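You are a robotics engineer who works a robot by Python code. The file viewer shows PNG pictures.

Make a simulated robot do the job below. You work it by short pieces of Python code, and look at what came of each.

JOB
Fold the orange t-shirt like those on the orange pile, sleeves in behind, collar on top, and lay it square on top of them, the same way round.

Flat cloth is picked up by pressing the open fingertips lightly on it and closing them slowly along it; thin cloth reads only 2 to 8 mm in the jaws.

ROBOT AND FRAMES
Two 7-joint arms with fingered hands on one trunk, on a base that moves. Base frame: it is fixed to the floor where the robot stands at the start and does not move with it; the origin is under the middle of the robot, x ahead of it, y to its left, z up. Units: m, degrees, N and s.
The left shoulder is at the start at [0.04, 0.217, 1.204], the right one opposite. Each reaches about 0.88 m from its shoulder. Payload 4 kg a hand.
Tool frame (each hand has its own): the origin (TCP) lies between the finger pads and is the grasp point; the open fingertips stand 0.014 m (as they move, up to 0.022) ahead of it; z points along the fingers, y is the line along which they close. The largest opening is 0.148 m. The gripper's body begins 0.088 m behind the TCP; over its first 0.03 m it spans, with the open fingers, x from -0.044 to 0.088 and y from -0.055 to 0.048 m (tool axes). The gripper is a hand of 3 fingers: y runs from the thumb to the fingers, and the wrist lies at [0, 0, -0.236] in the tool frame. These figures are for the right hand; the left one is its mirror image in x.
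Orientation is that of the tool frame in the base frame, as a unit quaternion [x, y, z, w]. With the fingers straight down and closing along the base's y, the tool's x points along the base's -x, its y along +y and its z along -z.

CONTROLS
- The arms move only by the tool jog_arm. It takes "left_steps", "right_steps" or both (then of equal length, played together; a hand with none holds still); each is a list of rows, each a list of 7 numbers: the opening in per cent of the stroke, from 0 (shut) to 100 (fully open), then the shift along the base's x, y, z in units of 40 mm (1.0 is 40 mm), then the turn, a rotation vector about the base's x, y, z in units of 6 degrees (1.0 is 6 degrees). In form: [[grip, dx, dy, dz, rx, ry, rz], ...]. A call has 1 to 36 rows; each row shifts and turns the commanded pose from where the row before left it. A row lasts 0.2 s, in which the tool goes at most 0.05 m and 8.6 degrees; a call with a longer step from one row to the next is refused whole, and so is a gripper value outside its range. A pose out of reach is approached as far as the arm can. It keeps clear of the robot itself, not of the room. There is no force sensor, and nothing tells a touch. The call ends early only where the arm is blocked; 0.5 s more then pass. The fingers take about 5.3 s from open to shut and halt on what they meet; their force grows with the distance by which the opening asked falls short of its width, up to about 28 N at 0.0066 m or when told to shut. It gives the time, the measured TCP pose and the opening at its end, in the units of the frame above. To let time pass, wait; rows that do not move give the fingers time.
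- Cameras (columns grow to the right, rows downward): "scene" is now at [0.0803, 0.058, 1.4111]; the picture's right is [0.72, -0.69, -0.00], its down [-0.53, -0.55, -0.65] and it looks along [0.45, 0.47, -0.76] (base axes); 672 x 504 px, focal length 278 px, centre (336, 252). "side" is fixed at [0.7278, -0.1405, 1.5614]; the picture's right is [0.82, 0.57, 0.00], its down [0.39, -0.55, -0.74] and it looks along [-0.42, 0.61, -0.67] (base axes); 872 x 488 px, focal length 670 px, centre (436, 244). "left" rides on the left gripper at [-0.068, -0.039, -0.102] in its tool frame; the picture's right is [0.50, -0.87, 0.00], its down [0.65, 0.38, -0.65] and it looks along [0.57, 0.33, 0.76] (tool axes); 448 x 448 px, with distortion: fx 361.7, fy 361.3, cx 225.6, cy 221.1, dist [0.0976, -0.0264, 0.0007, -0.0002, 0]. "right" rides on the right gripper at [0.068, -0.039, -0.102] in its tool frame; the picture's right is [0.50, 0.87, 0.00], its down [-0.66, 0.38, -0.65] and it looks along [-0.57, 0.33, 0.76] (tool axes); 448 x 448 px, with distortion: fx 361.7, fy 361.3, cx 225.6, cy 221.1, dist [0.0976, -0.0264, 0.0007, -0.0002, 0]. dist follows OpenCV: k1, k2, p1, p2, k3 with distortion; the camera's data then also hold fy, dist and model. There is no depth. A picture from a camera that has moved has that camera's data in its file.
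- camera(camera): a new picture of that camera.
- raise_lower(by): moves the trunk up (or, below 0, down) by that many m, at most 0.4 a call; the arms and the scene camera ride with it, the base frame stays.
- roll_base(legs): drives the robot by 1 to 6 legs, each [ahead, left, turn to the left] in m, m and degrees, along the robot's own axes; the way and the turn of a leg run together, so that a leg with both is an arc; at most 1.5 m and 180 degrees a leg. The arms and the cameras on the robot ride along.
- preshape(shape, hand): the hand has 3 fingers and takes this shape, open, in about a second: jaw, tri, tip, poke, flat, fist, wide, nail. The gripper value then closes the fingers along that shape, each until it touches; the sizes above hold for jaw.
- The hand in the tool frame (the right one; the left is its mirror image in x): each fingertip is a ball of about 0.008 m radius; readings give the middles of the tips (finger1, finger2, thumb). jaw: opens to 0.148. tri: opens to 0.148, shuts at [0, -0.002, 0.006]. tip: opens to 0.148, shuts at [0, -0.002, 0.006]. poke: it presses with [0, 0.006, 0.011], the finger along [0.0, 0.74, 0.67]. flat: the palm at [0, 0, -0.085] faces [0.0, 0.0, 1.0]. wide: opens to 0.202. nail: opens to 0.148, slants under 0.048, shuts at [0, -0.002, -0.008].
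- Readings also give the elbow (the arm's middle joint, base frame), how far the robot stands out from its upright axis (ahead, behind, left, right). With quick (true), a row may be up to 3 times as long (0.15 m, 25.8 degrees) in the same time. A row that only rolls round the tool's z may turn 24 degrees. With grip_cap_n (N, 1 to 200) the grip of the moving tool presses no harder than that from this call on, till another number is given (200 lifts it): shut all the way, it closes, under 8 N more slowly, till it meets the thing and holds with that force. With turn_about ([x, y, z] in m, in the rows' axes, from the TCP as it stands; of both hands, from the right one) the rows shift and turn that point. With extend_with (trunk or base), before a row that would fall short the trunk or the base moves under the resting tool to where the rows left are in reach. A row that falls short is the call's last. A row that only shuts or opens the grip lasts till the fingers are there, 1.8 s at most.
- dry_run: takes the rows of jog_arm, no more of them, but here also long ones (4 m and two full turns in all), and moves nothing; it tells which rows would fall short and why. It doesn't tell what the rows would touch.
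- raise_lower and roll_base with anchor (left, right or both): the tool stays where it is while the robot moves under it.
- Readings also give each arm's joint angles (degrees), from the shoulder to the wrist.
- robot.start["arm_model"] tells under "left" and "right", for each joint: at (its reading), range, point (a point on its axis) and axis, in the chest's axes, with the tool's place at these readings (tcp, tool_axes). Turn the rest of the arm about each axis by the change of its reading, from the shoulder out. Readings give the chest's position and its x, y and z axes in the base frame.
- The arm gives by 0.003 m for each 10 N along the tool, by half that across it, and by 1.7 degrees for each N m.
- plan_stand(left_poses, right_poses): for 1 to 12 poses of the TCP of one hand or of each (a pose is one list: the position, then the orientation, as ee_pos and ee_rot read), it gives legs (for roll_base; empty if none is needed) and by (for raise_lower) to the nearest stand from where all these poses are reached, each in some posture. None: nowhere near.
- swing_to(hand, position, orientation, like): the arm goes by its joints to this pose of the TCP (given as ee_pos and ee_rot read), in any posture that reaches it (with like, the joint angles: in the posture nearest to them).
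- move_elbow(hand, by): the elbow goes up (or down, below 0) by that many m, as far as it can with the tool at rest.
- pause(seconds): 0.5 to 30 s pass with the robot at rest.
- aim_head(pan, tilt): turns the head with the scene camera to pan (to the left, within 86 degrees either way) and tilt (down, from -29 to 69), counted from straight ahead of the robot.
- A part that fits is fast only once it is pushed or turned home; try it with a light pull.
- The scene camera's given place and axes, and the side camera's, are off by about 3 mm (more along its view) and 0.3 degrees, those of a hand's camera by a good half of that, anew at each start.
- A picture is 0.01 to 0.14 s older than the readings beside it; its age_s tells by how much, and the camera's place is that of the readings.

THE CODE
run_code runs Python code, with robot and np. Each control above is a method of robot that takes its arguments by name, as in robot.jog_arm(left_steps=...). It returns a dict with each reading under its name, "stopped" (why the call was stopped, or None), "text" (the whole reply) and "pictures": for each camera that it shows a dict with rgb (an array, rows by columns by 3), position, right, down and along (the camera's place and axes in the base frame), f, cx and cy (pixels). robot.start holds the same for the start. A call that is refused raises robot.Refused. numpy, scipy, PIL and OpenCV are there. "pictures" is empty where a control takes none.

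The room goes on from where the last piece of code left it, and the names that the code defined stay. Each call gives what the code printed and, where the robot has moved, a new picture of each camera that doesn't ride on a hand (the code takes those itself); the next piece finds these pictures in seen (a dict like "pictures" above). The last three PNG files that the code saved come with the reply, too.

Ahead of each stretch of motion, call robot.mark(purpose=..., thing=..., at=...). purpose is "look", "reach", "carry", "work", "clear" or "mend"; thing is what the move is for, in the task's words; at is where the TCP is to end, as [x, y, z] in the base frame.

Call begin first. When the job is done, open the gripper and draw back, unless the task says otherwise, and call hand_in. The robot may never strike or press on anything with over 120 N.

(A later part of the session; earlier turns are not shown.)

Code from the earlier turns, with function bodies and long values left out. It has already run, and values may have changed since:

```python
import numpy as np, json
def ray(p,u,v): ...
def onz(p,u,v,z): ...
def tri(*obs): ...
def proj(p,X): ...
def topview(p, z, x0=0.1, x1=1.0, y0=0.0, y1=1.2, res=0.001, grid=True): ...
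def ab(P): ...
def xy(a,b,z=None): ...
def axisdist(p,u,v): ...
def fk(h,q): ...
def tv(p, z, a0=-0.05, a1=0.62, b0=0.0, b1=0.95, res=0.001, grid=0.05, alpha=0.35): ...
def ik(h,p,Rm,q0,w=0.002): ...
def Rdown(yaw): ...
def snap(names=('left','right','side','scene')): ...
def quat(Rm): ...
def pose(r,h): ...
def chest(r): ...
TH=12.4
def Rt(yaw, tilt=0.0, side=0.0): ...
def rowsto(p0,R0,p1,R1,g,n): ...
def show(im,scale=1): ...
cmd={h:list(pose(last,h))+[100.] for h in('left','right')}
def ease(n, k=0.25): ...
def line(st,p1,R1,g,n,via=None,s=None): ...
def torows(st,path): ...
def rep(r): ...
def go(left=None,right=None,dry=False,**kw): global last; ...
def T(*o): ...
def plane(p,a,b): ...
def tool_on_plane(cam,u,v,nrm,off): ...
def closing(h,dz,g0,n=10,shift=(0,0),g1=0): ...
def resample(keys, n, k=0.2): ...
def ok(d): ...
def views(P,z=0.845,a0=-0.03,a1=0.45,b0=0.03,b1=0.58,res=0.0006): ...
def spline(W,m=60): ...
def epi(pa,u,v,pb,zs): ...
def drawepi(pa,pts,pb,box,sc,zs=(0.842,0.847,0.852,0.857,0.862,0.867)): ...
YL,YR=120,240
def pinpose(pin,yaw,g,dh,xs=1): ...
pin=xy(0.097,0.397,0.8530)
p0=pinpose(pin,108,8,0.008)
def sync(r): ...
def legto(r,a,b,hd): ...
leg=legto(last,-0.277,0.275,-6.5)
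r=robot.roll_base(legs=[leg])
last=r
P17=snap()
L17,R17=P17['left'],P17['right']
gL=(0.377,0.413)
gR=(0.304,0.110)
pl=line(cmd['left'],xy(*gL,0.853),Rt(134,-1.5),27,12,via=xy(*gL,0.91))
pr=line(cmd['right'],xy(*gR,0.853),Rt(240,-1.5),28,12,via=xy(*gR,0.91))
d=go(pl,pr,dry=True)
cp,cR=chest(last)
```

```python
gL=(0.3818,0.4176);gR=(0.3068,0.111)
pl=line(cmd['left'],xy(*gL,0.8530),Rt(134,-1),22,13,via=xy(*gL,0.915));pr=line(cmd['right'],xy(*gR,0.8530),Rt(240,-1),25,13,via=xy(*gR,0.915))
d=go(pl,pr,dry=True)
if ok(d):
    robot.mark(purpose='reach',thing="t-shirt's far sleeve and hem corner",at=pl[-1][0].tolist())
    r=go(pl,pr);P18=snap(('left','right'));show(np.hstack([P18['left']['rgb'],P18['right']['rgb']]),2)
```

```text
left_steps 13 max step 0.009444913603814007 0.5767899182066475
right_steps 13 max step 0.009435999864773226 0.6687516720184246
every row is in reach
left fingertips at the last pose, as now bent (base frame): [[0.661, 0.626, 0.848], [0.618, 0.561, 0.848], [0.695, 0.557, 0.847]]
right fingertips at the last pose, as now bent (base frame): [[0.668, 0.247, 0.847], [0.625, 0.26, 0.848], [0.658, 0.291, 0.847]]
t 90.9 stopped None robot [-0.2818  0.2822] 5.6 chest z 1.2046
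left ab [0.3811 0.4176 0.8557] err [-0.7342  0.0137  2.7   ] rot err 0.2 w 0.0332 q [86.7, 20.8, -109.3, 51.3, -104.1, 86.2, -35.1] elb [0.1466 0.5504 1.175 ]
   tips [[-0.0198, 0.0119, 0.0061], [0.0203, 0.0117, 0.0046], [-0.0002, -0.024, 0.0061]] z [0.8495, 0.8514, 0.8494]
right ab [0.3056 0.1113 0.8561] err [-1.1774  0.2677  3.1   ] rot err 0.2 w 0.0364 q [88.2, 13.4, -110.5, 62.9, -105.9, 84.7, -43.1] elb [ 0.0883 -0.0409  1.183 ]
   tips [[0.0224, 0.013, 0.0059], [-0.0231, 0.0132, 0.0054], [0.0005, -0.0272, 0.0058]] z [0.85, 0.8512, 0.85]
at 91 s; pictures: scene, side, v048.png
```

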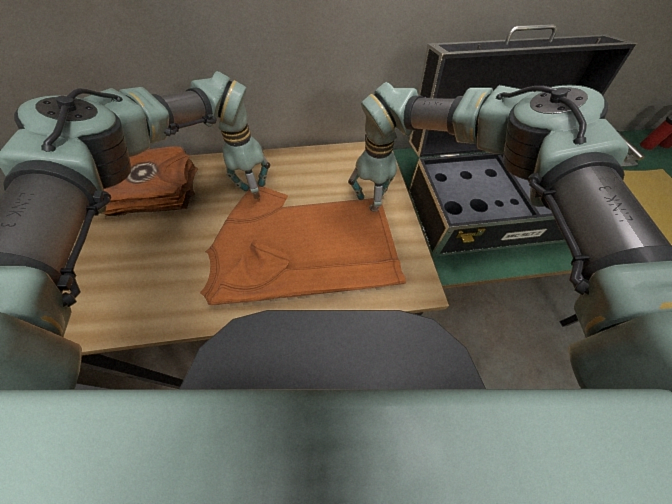

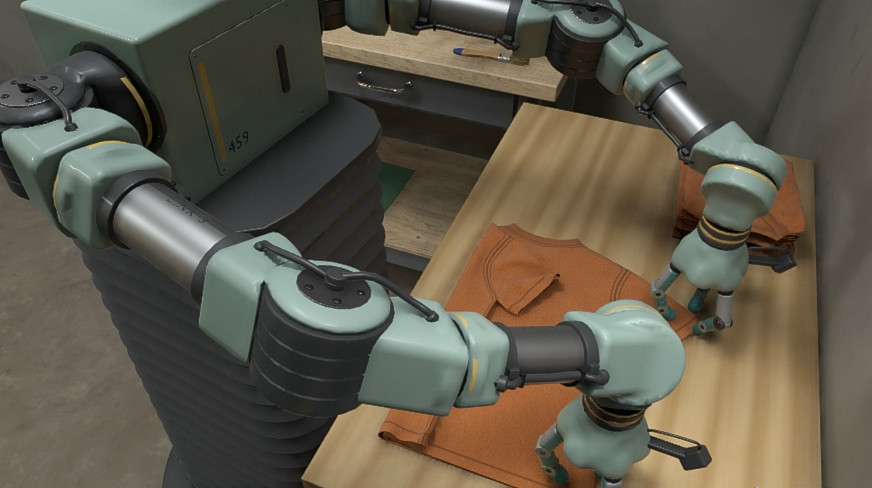

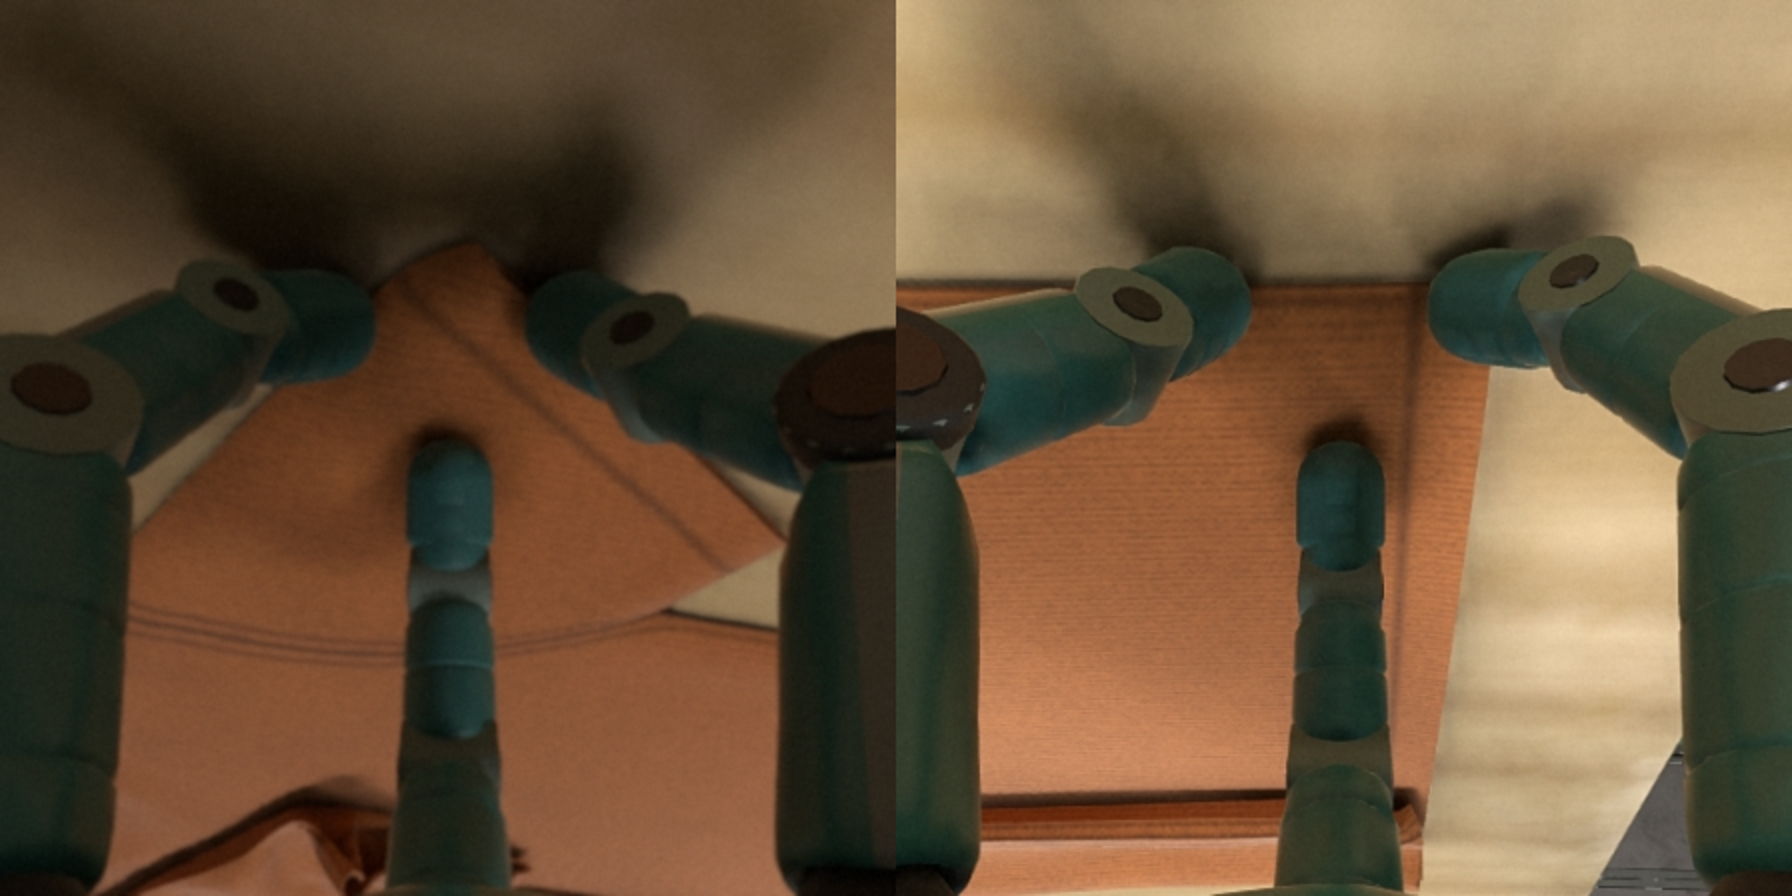

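```python
robot.mark(purpose='reach',thing="pinch the t-shirt's far sleeve and hem corner",at=xy(0.369,0.414,0.855).tolist())
r=go(closing('left',0.0005,22,n=8,shift=(-0.013,-0.003)),closing('right',0.0005,25,n=8,shift=(-0.015,0)))
P19=snap();views(P19,z=0.841)
```

```text
t 92.9 stopped None robot [-0.2818  0.2822] 5.6 chest z 1.2045
left ab [0.3683 0.4154 0.8541] err [-0.5065  0.8048  0.6   ] rot err 0.3 w 0.0184 q [87.2, 23.0, -109.5, 57.6, -105.3, 85.2, -30.4] elb [0.1445 0.5641 1.178 ]
   tips [[-0.0068, 0.0033, 0.0011], [0.0059, 0.0031, 0.0013], [0.0, -0.0106, 0.0031]] z [0.853, 0.8529, 0.8509]
right ab [0.2913 0.1111 0.8543] err [-0.538   0.1486  0.8   ] rot err 0.2 w 0.016 q [88.6, 15.5, -110.6, 68.5, -107.1, 83.8, -39.1] elb [ 0.0845 -0.0534  1.186 ]
   tips [[0.0043, 0.0034, 0.0], [-0.006, 0.0051, 0.0017], [0.0001, -0.0099, 0.0031]] z [0.8543, 0.8527, 0.8511]
at 93 s; pictures: scene, side, v049.png, v050.png
```

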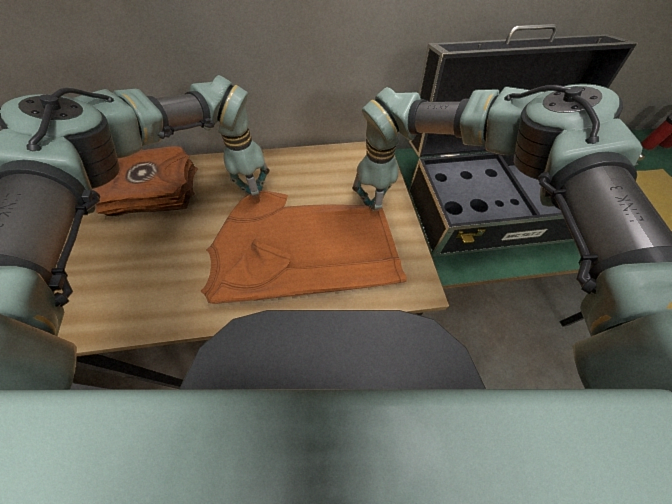

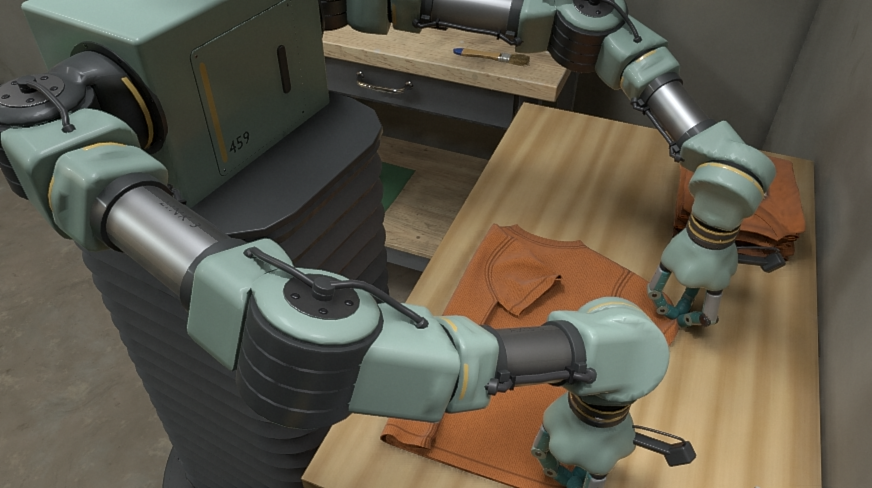

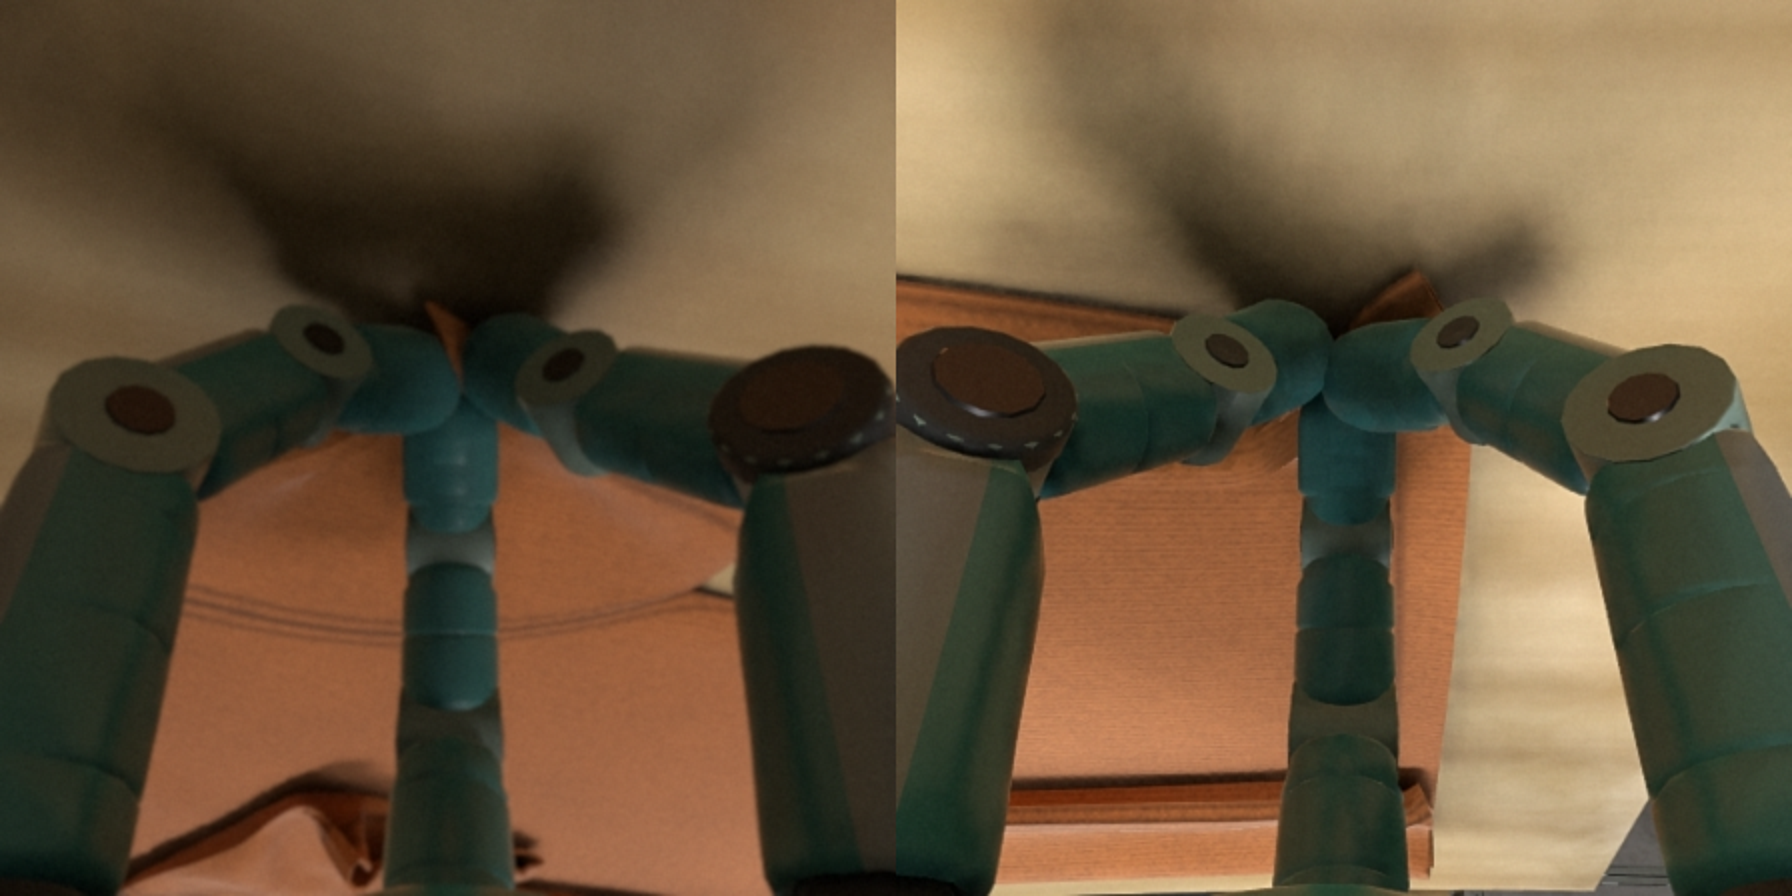

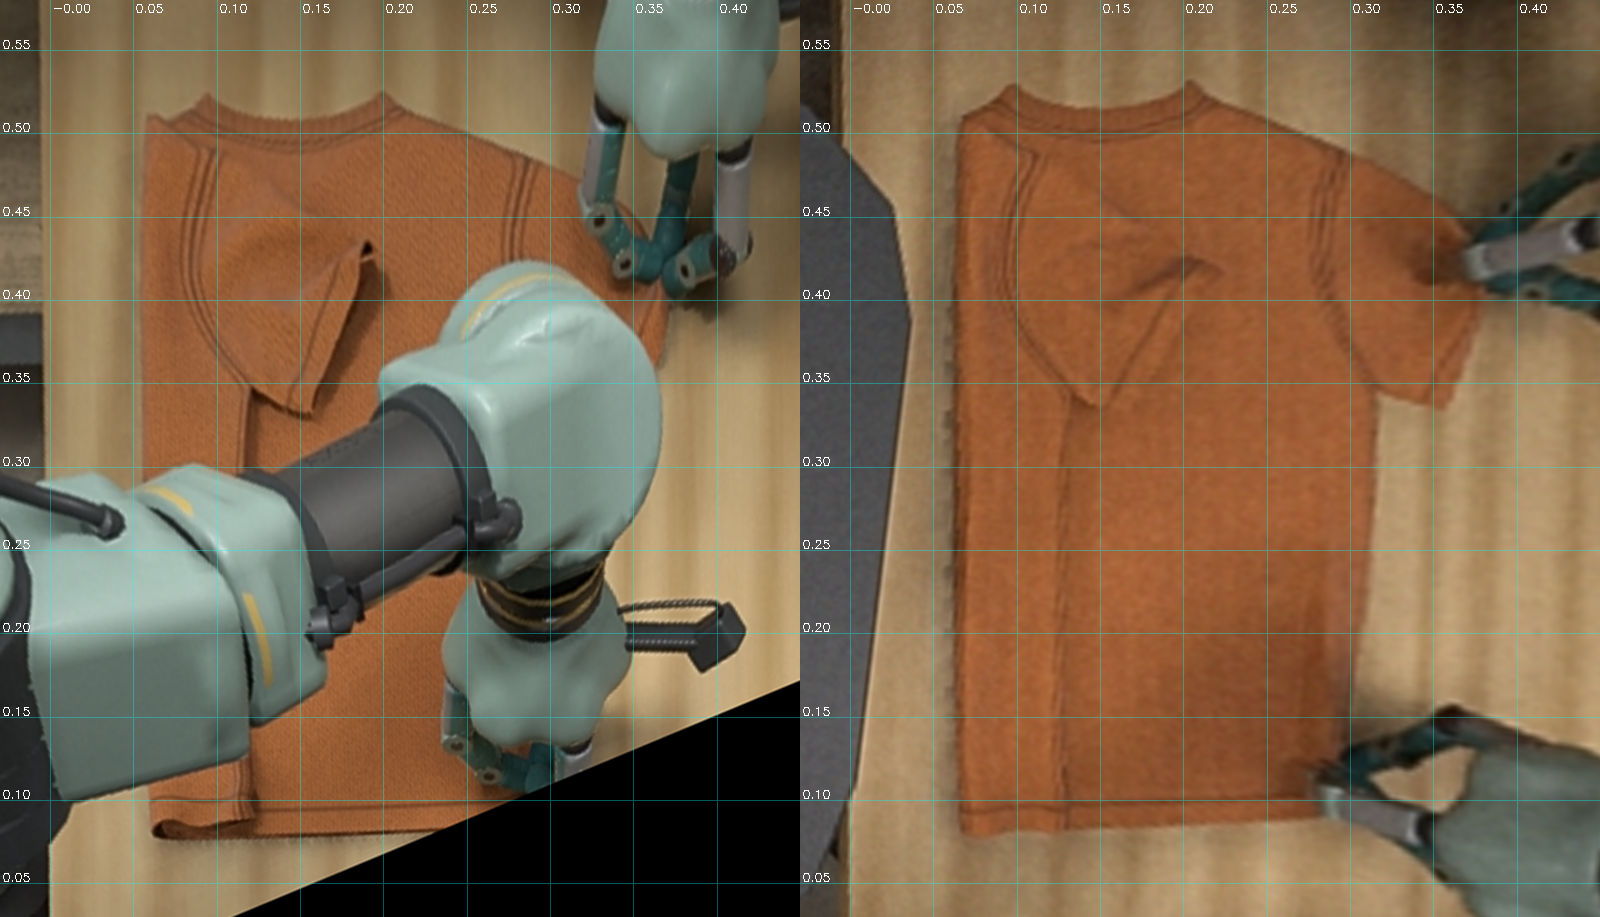

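```python
l0=ab(cmd['left'][0]);r0=ab(cmd['right'][0])
K=resample(spline([list(l0)+list(r0)+[-1,-1,134],[0.348,0.415,0.900,0.283,0.111,0.871,0,0,132],[0.298,0.416,0.942,0.263,0.110,0.886,3,3,127],[0.243,0.416,0.957,0.243,0.110,0.891,7,7,122]]),12)
pl=[[xy(*k[0:3]),Rt(k[8],k[6]),0] for k in K];pr=[[xy(*k[3:6]),Rt(YR,k[7]),0] for k in K]
d=go(pl,pr,dry=True)
if ok(d):
    robot.mark(purpose='work',thing="fold the t-shirt's far side and sleeve in",at=xy(0.142,0.416,0.878).tolist())
    r=go(pl,pr);P20=snap();views(P20,z=0.841)
```

```text
left_steps 12 max step 0.016995549543050072 1.9089239813631076
right_steps 12 max step 0.00653750738049305 1.2035650348339546
every row is in reach
left fingertips at the last pose, as now bent (base frame): [[0.525, 0.557, 0.957], [0.516, 0.548, 0.956], [0.531, 0.542, 0.955]]
right fingertips at the last pose, as now bent (base frame): [[0.591, 0.247, 0.892], [0.582, 0.249, 0.889], [0.592, 0.261, 0.889]]
t 97.2 stopped None robot [-0.2818  0.2822] 5.6 chest z 1.2045
left ab [0.2415 0.4168 0.9578] err [-1.4731  0.7577  0.8   ] rot err 0.1 w 0.018 q [102.8, 40.1, -110.3, 109.4, -117.5, 87.7, -8.0] elb [0.1025 0.6665 1.261 ]
   tips [[-0.006, 0.0041, 0.0008], [0.0059, 0.0031, 0.0013], [0.0, -0.0106, 0.0031]] z [0.9574, 0.9557, 0.9554]
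right ab [0.2417 0.1103 0.8913] err [-1.283   0.2671  0.3   ] rot err 0.2 w 0.016 q [93.9, 25.1, -110.5, 95.6, -118.0, 80.2, -17.7] elb [ 0.0609 -0.1096  1.218 ]
   tips [[0.0043, 0.0034, 0.0], [-0.006, 0.0051, 0.0017], [0.0001, -0.0099, 0.0031]] z [0.8915, 0.8887, 0.8888]
at 97 s; pictures: scene, side, v051.png, v052.png
```

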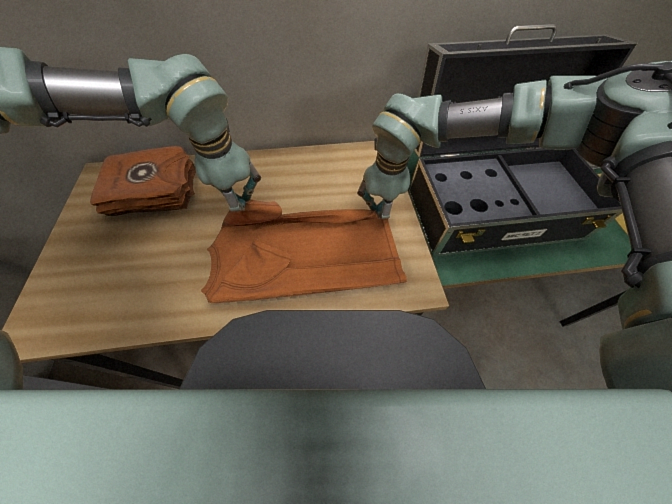

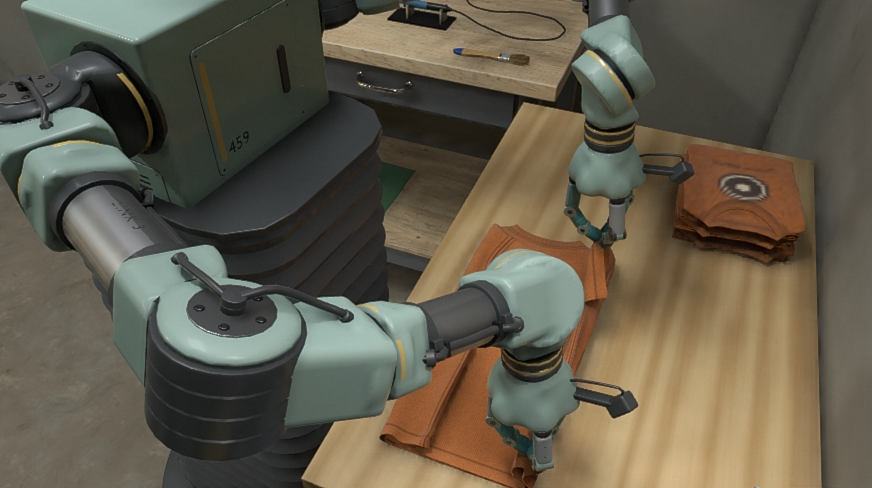

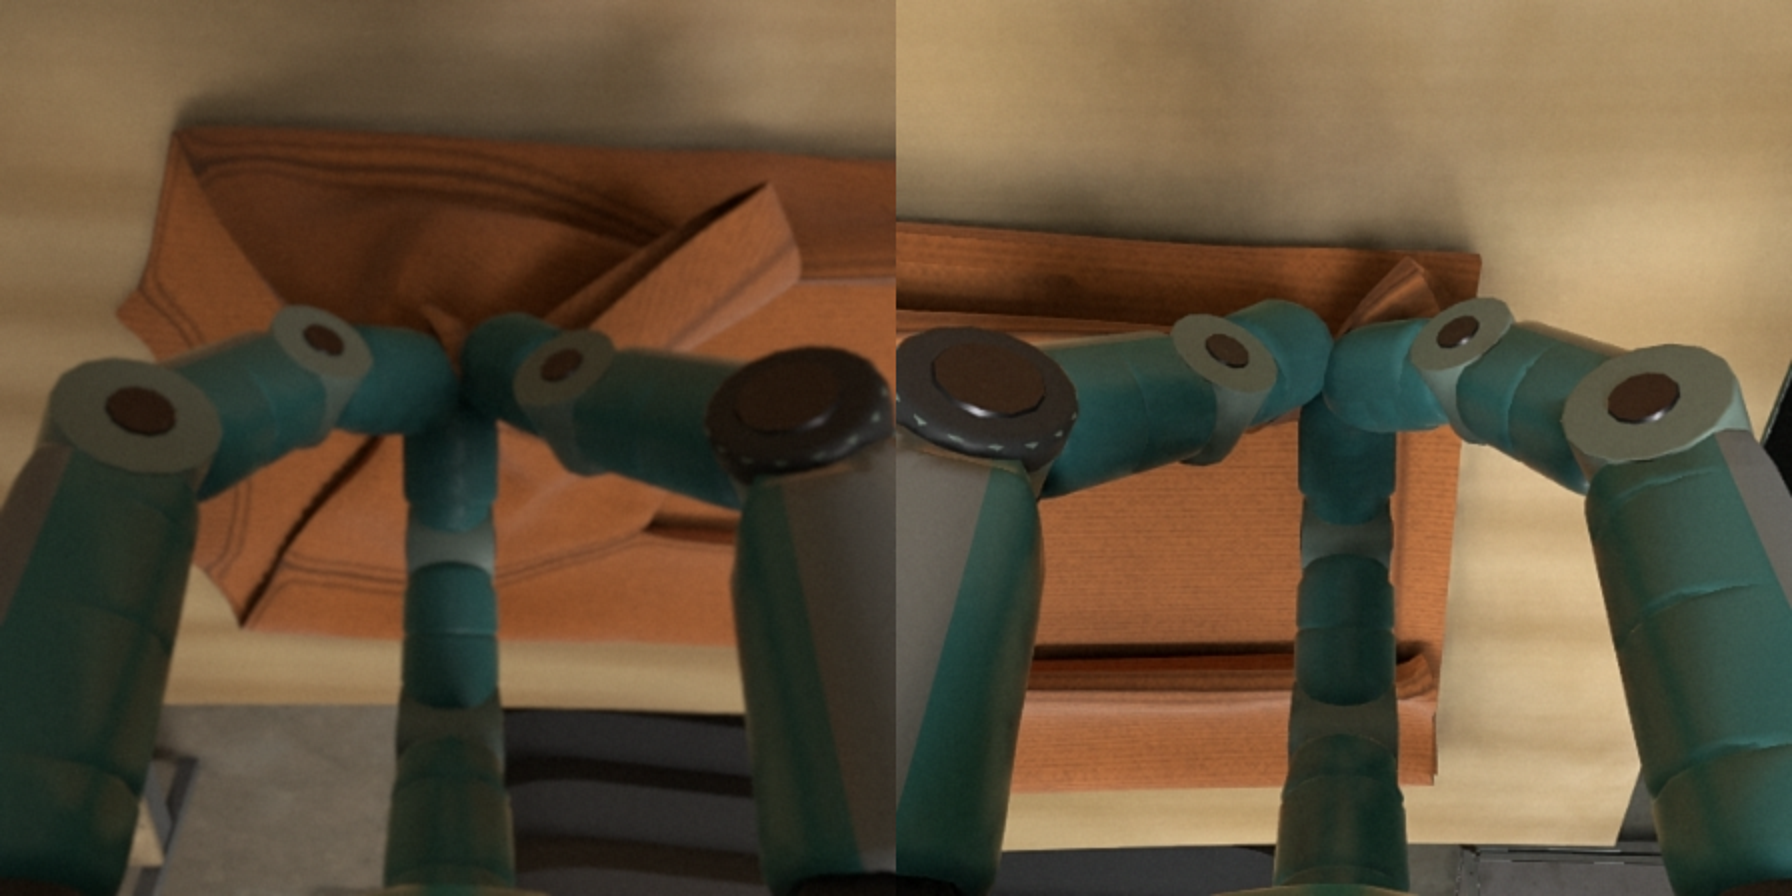

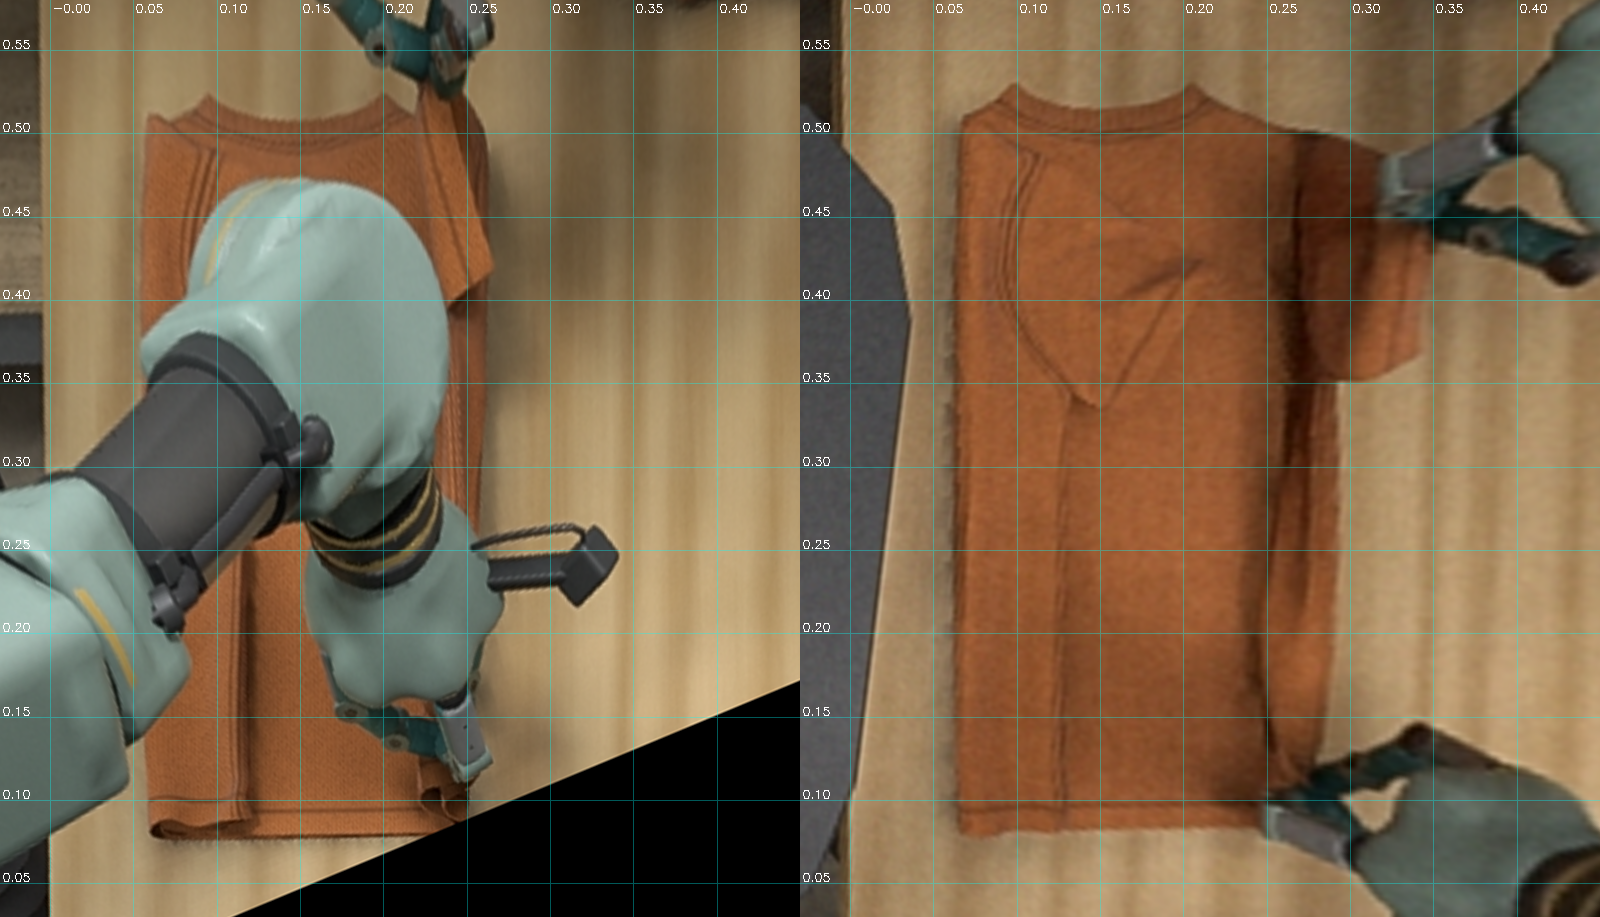

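```python
l0=ab(cmd['left'][0]);r0=ab(cmd['right'][0])
K=resample(spline([list(l0)+list(r0)+[7,7,122],[0.200,0.415,0.946,0.222,0.110,0.886,13,16,120],[0.165,0.414,0.917,0.206,0.110,0.877,19,25,120],[0.140,0.413,0.884,0.195,0.110,0.868,24,32,120]]),11)
pl=[[xy(*k[0:3]),Rt(k[8],k[6]),0] for k in K];pr=[[xy(*k[3:6]),Rt(YR,k[7]),0] for k in K]
d=go(pl,pr,dry=True)
if ok(d):
    r=go(pl,pr);P21=snap();views(P21,z=0.843)
```

```text
left_steps 11 max step 0.014003934476856343 2.000245367307516
right_steps 11 max step 0.006777615837687874 2.9381862706485604
every row is in reach
left fingertips at the last pose, as now bent (base frame): [[0.425, 0.532, 0.885], [0.417, 0.524, 0.881], [0.431, 0.517, 0.884]]
right fingertips at the last pose, as now bent (base frame): [[0.544, 0.237, 0.869], [0.536, 0.239, 0.863], [0.545, 0.251, 0.868]]
t 104.3 stopped None robot [-0.2818  0.2822] 5.6 chest z 1.2038
left ab [0.1384 0.4134 0.8851] err [-1.5946  0.4237  1.1   ] rot err 0.2 w 0.0176 q [93.2, 39.2, -121.1, 141.6, -164.3, 97.1, 28.6] elb [0.1089 0.6631 1.206 ]
   tips [[-0.006, 0.0041, 0.0008], [0.0059, 0.0031, 0.0013], [0.0, -0.0106, 0.0031]] z [0.8856, 0.8812, 0.8845]
right ab [0.1935 0.1105 0.8685] err [-1.4531  0.5168  0.5   ] rot err 0.1 w 0.0156 q [97.4, 26.1, -129.2, 125.1, -164.1, 76.7, 31.0] elb [ 0.0556 -0.1197  1.229 ]
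   tips [[0.0043, 0.0034, 0.0], [-0.0047, 0.0045, 0.001], [0.0001, -0.0099, 0.0031]] z [0.8696, 0.8643, 0.8685]
at 105 s; pictures: scene, side, v053.png, v054.png
```

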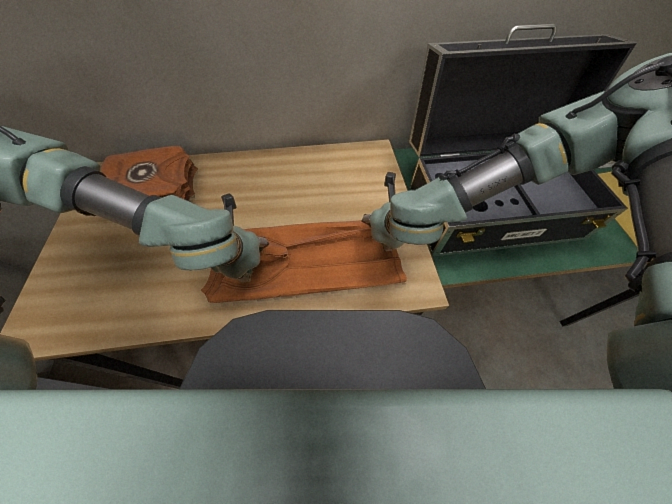

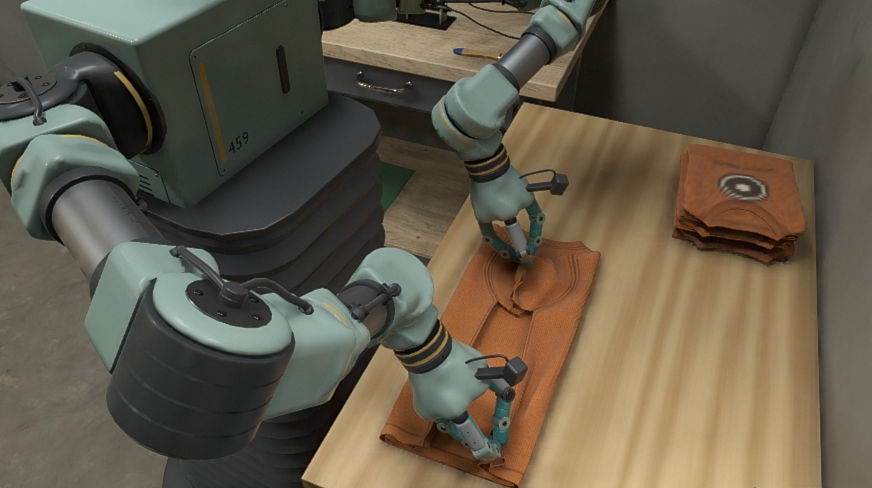

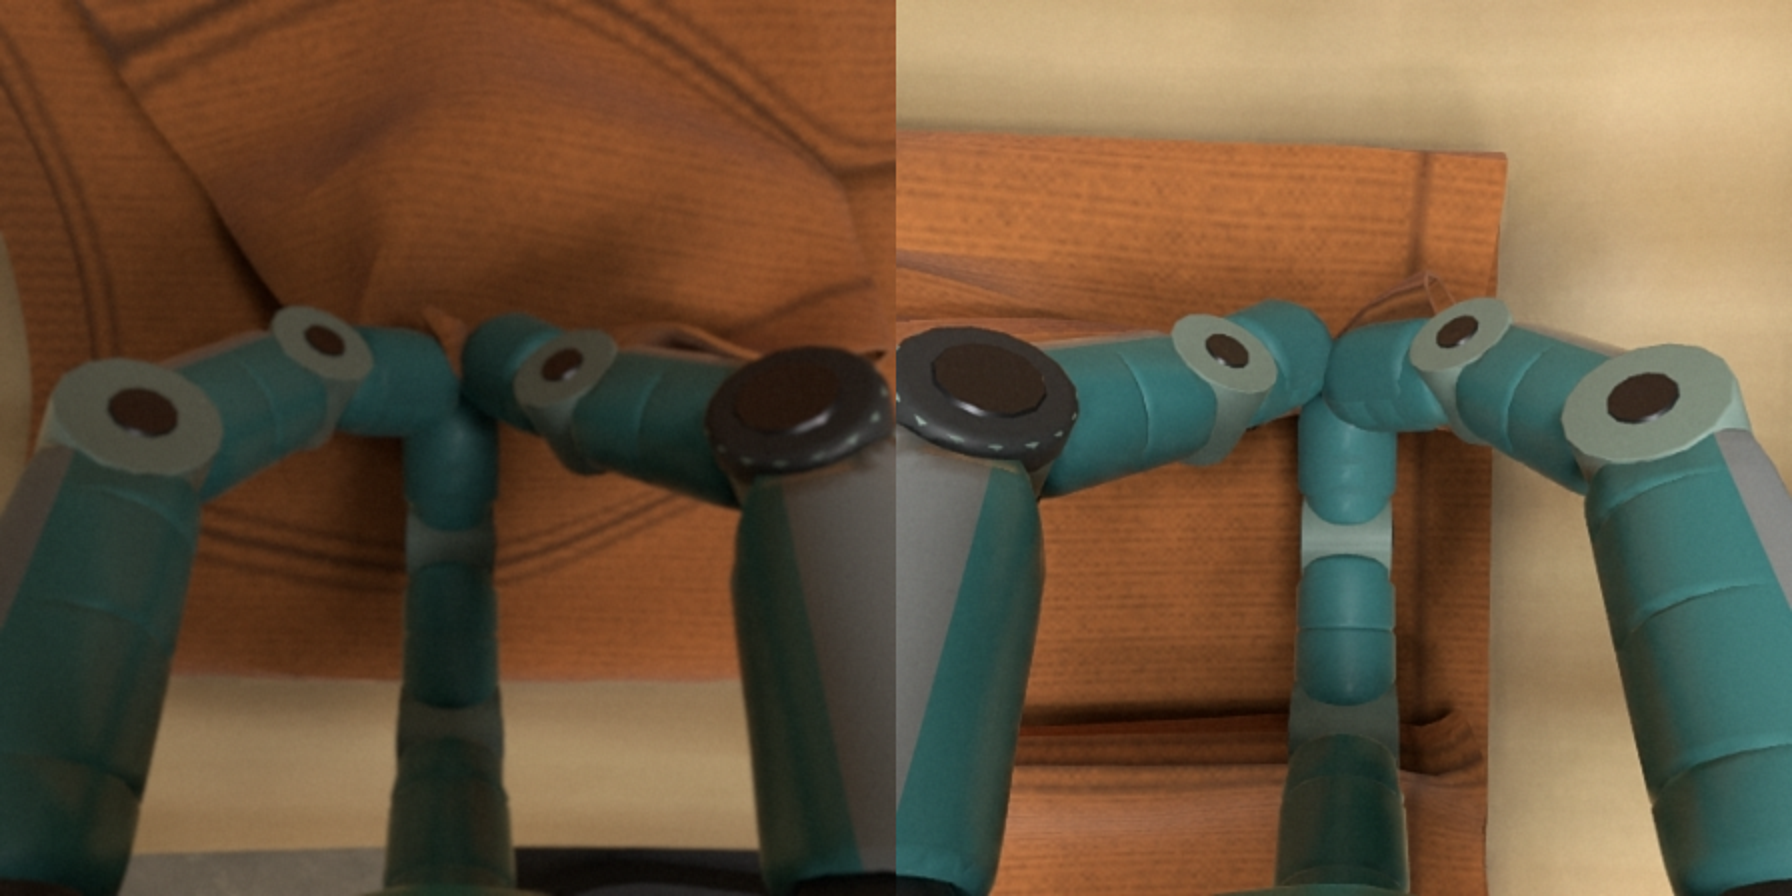

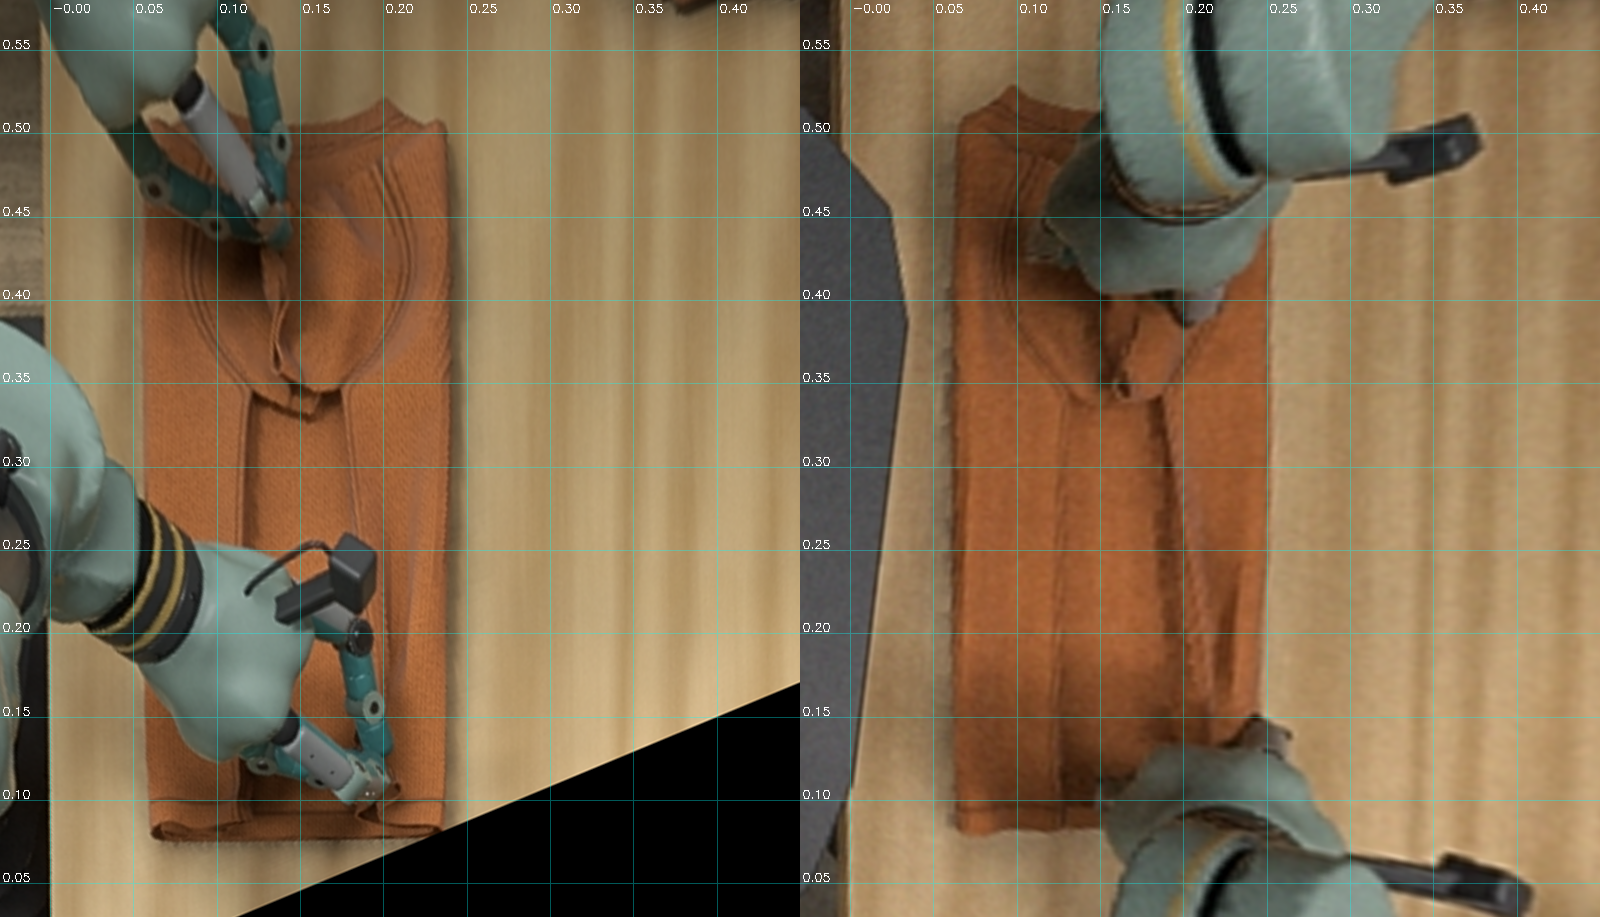

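```python
l0=ab(cmd['left'][0]);r0=ab(cmd['right'][0])
# da, dz, share of untilting, grip
seq=[(-0.004,-0.001,0.05,0),(-0.009,-0.003,0.12,0),(-0.012,-0.004,0.16,5),(-0.014,-0.004,0.2,12),(-0.016,-0.003,0.25,18),(-0.017,-0.002,0.3,18),(-0.019,0.0,0.38,18),(-0.021,0.005,0.5,18),(-0.022,0.014,0.65,18),(-0.020,0.026,0.8,18),(-0.015,0.037,0.93,18),(-0.010,0.043,1,18)]
pl=[[xy(l0[0]+da,l0[1],l0[2]+dz),Rt(120,24-24*t),g] for da,dz,t,g in seq]
pr=[[xy(r0[0]+da*0.45,r0[1],r0[2]+max(dz,0)*1.1+0.004*min(1,t*3)),Rt(YR,32-32*t),g] for da,dz,t,g in seq]
d=go(pl,pr,dry=True)
if ok(d):
    robot.mark(purpose='clear',thing="t-shirt's far side",at=pl[-1][0].tolist())
    r=go(pl,pr);P22=snap();views(P22,z=0.846)
```

```text
left_steps 12 max step 0.012165525060596444 3.600000000000002
right_steps 12 max step 0.01323064624271995 4.800000000000003
every row is in reach
left fingertips at the last pose, as now bent (base frame): [[0.415, 0.53, 0.927], [0.406, 0.521, 0.927], [0.42, 0.515, 0.925]]
right fingertips at the last pose, as now bent (base frame): [[0.54, 0.236, 0.92], [0.531, 0.237, 0.919], [0.54, 0.25, 0.917]]
t 111.3 stopped None robot [-0.2818  0.2822] 5.6 chest z 1.2051
left ab [0.1286 0.4139 0.928 ] err [-1.4119  0.944   1.    ] rot err 0.3 w 0.0268 q [99.6, 42.7, -110.9, 127.8, -119.7, 88.6, 5.1] elb [0.0965 0.6812 1.243 ]
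   tips [[-0.0189, 0.011, 0.006], [0.0175, 0.0112, 0.0058], [0.0002, -0.0215, 0.0063]] z [0.9221, 0.9221, 0.9217]
right ab [0.1893 0.1105 0.9201] err [-1.1508  0.5182  0.8   ] rot err 0.4 w 0.0268 q [106.0, 23.6, -122.6, 103.1, -101.0, 72.7, -14.0] elb [ 0.0551 -0.1032  1.285 ]
   tips [[0.0197, 0.0105, 0.0055], [-0.0189, 0.0112, 0.0054], [-0.0003, -0.0218, 0.0057]] z [0.9147, 0.9146, 0.9144]
at 111 s; pictures: scene, side, v055.png, v056.png
```

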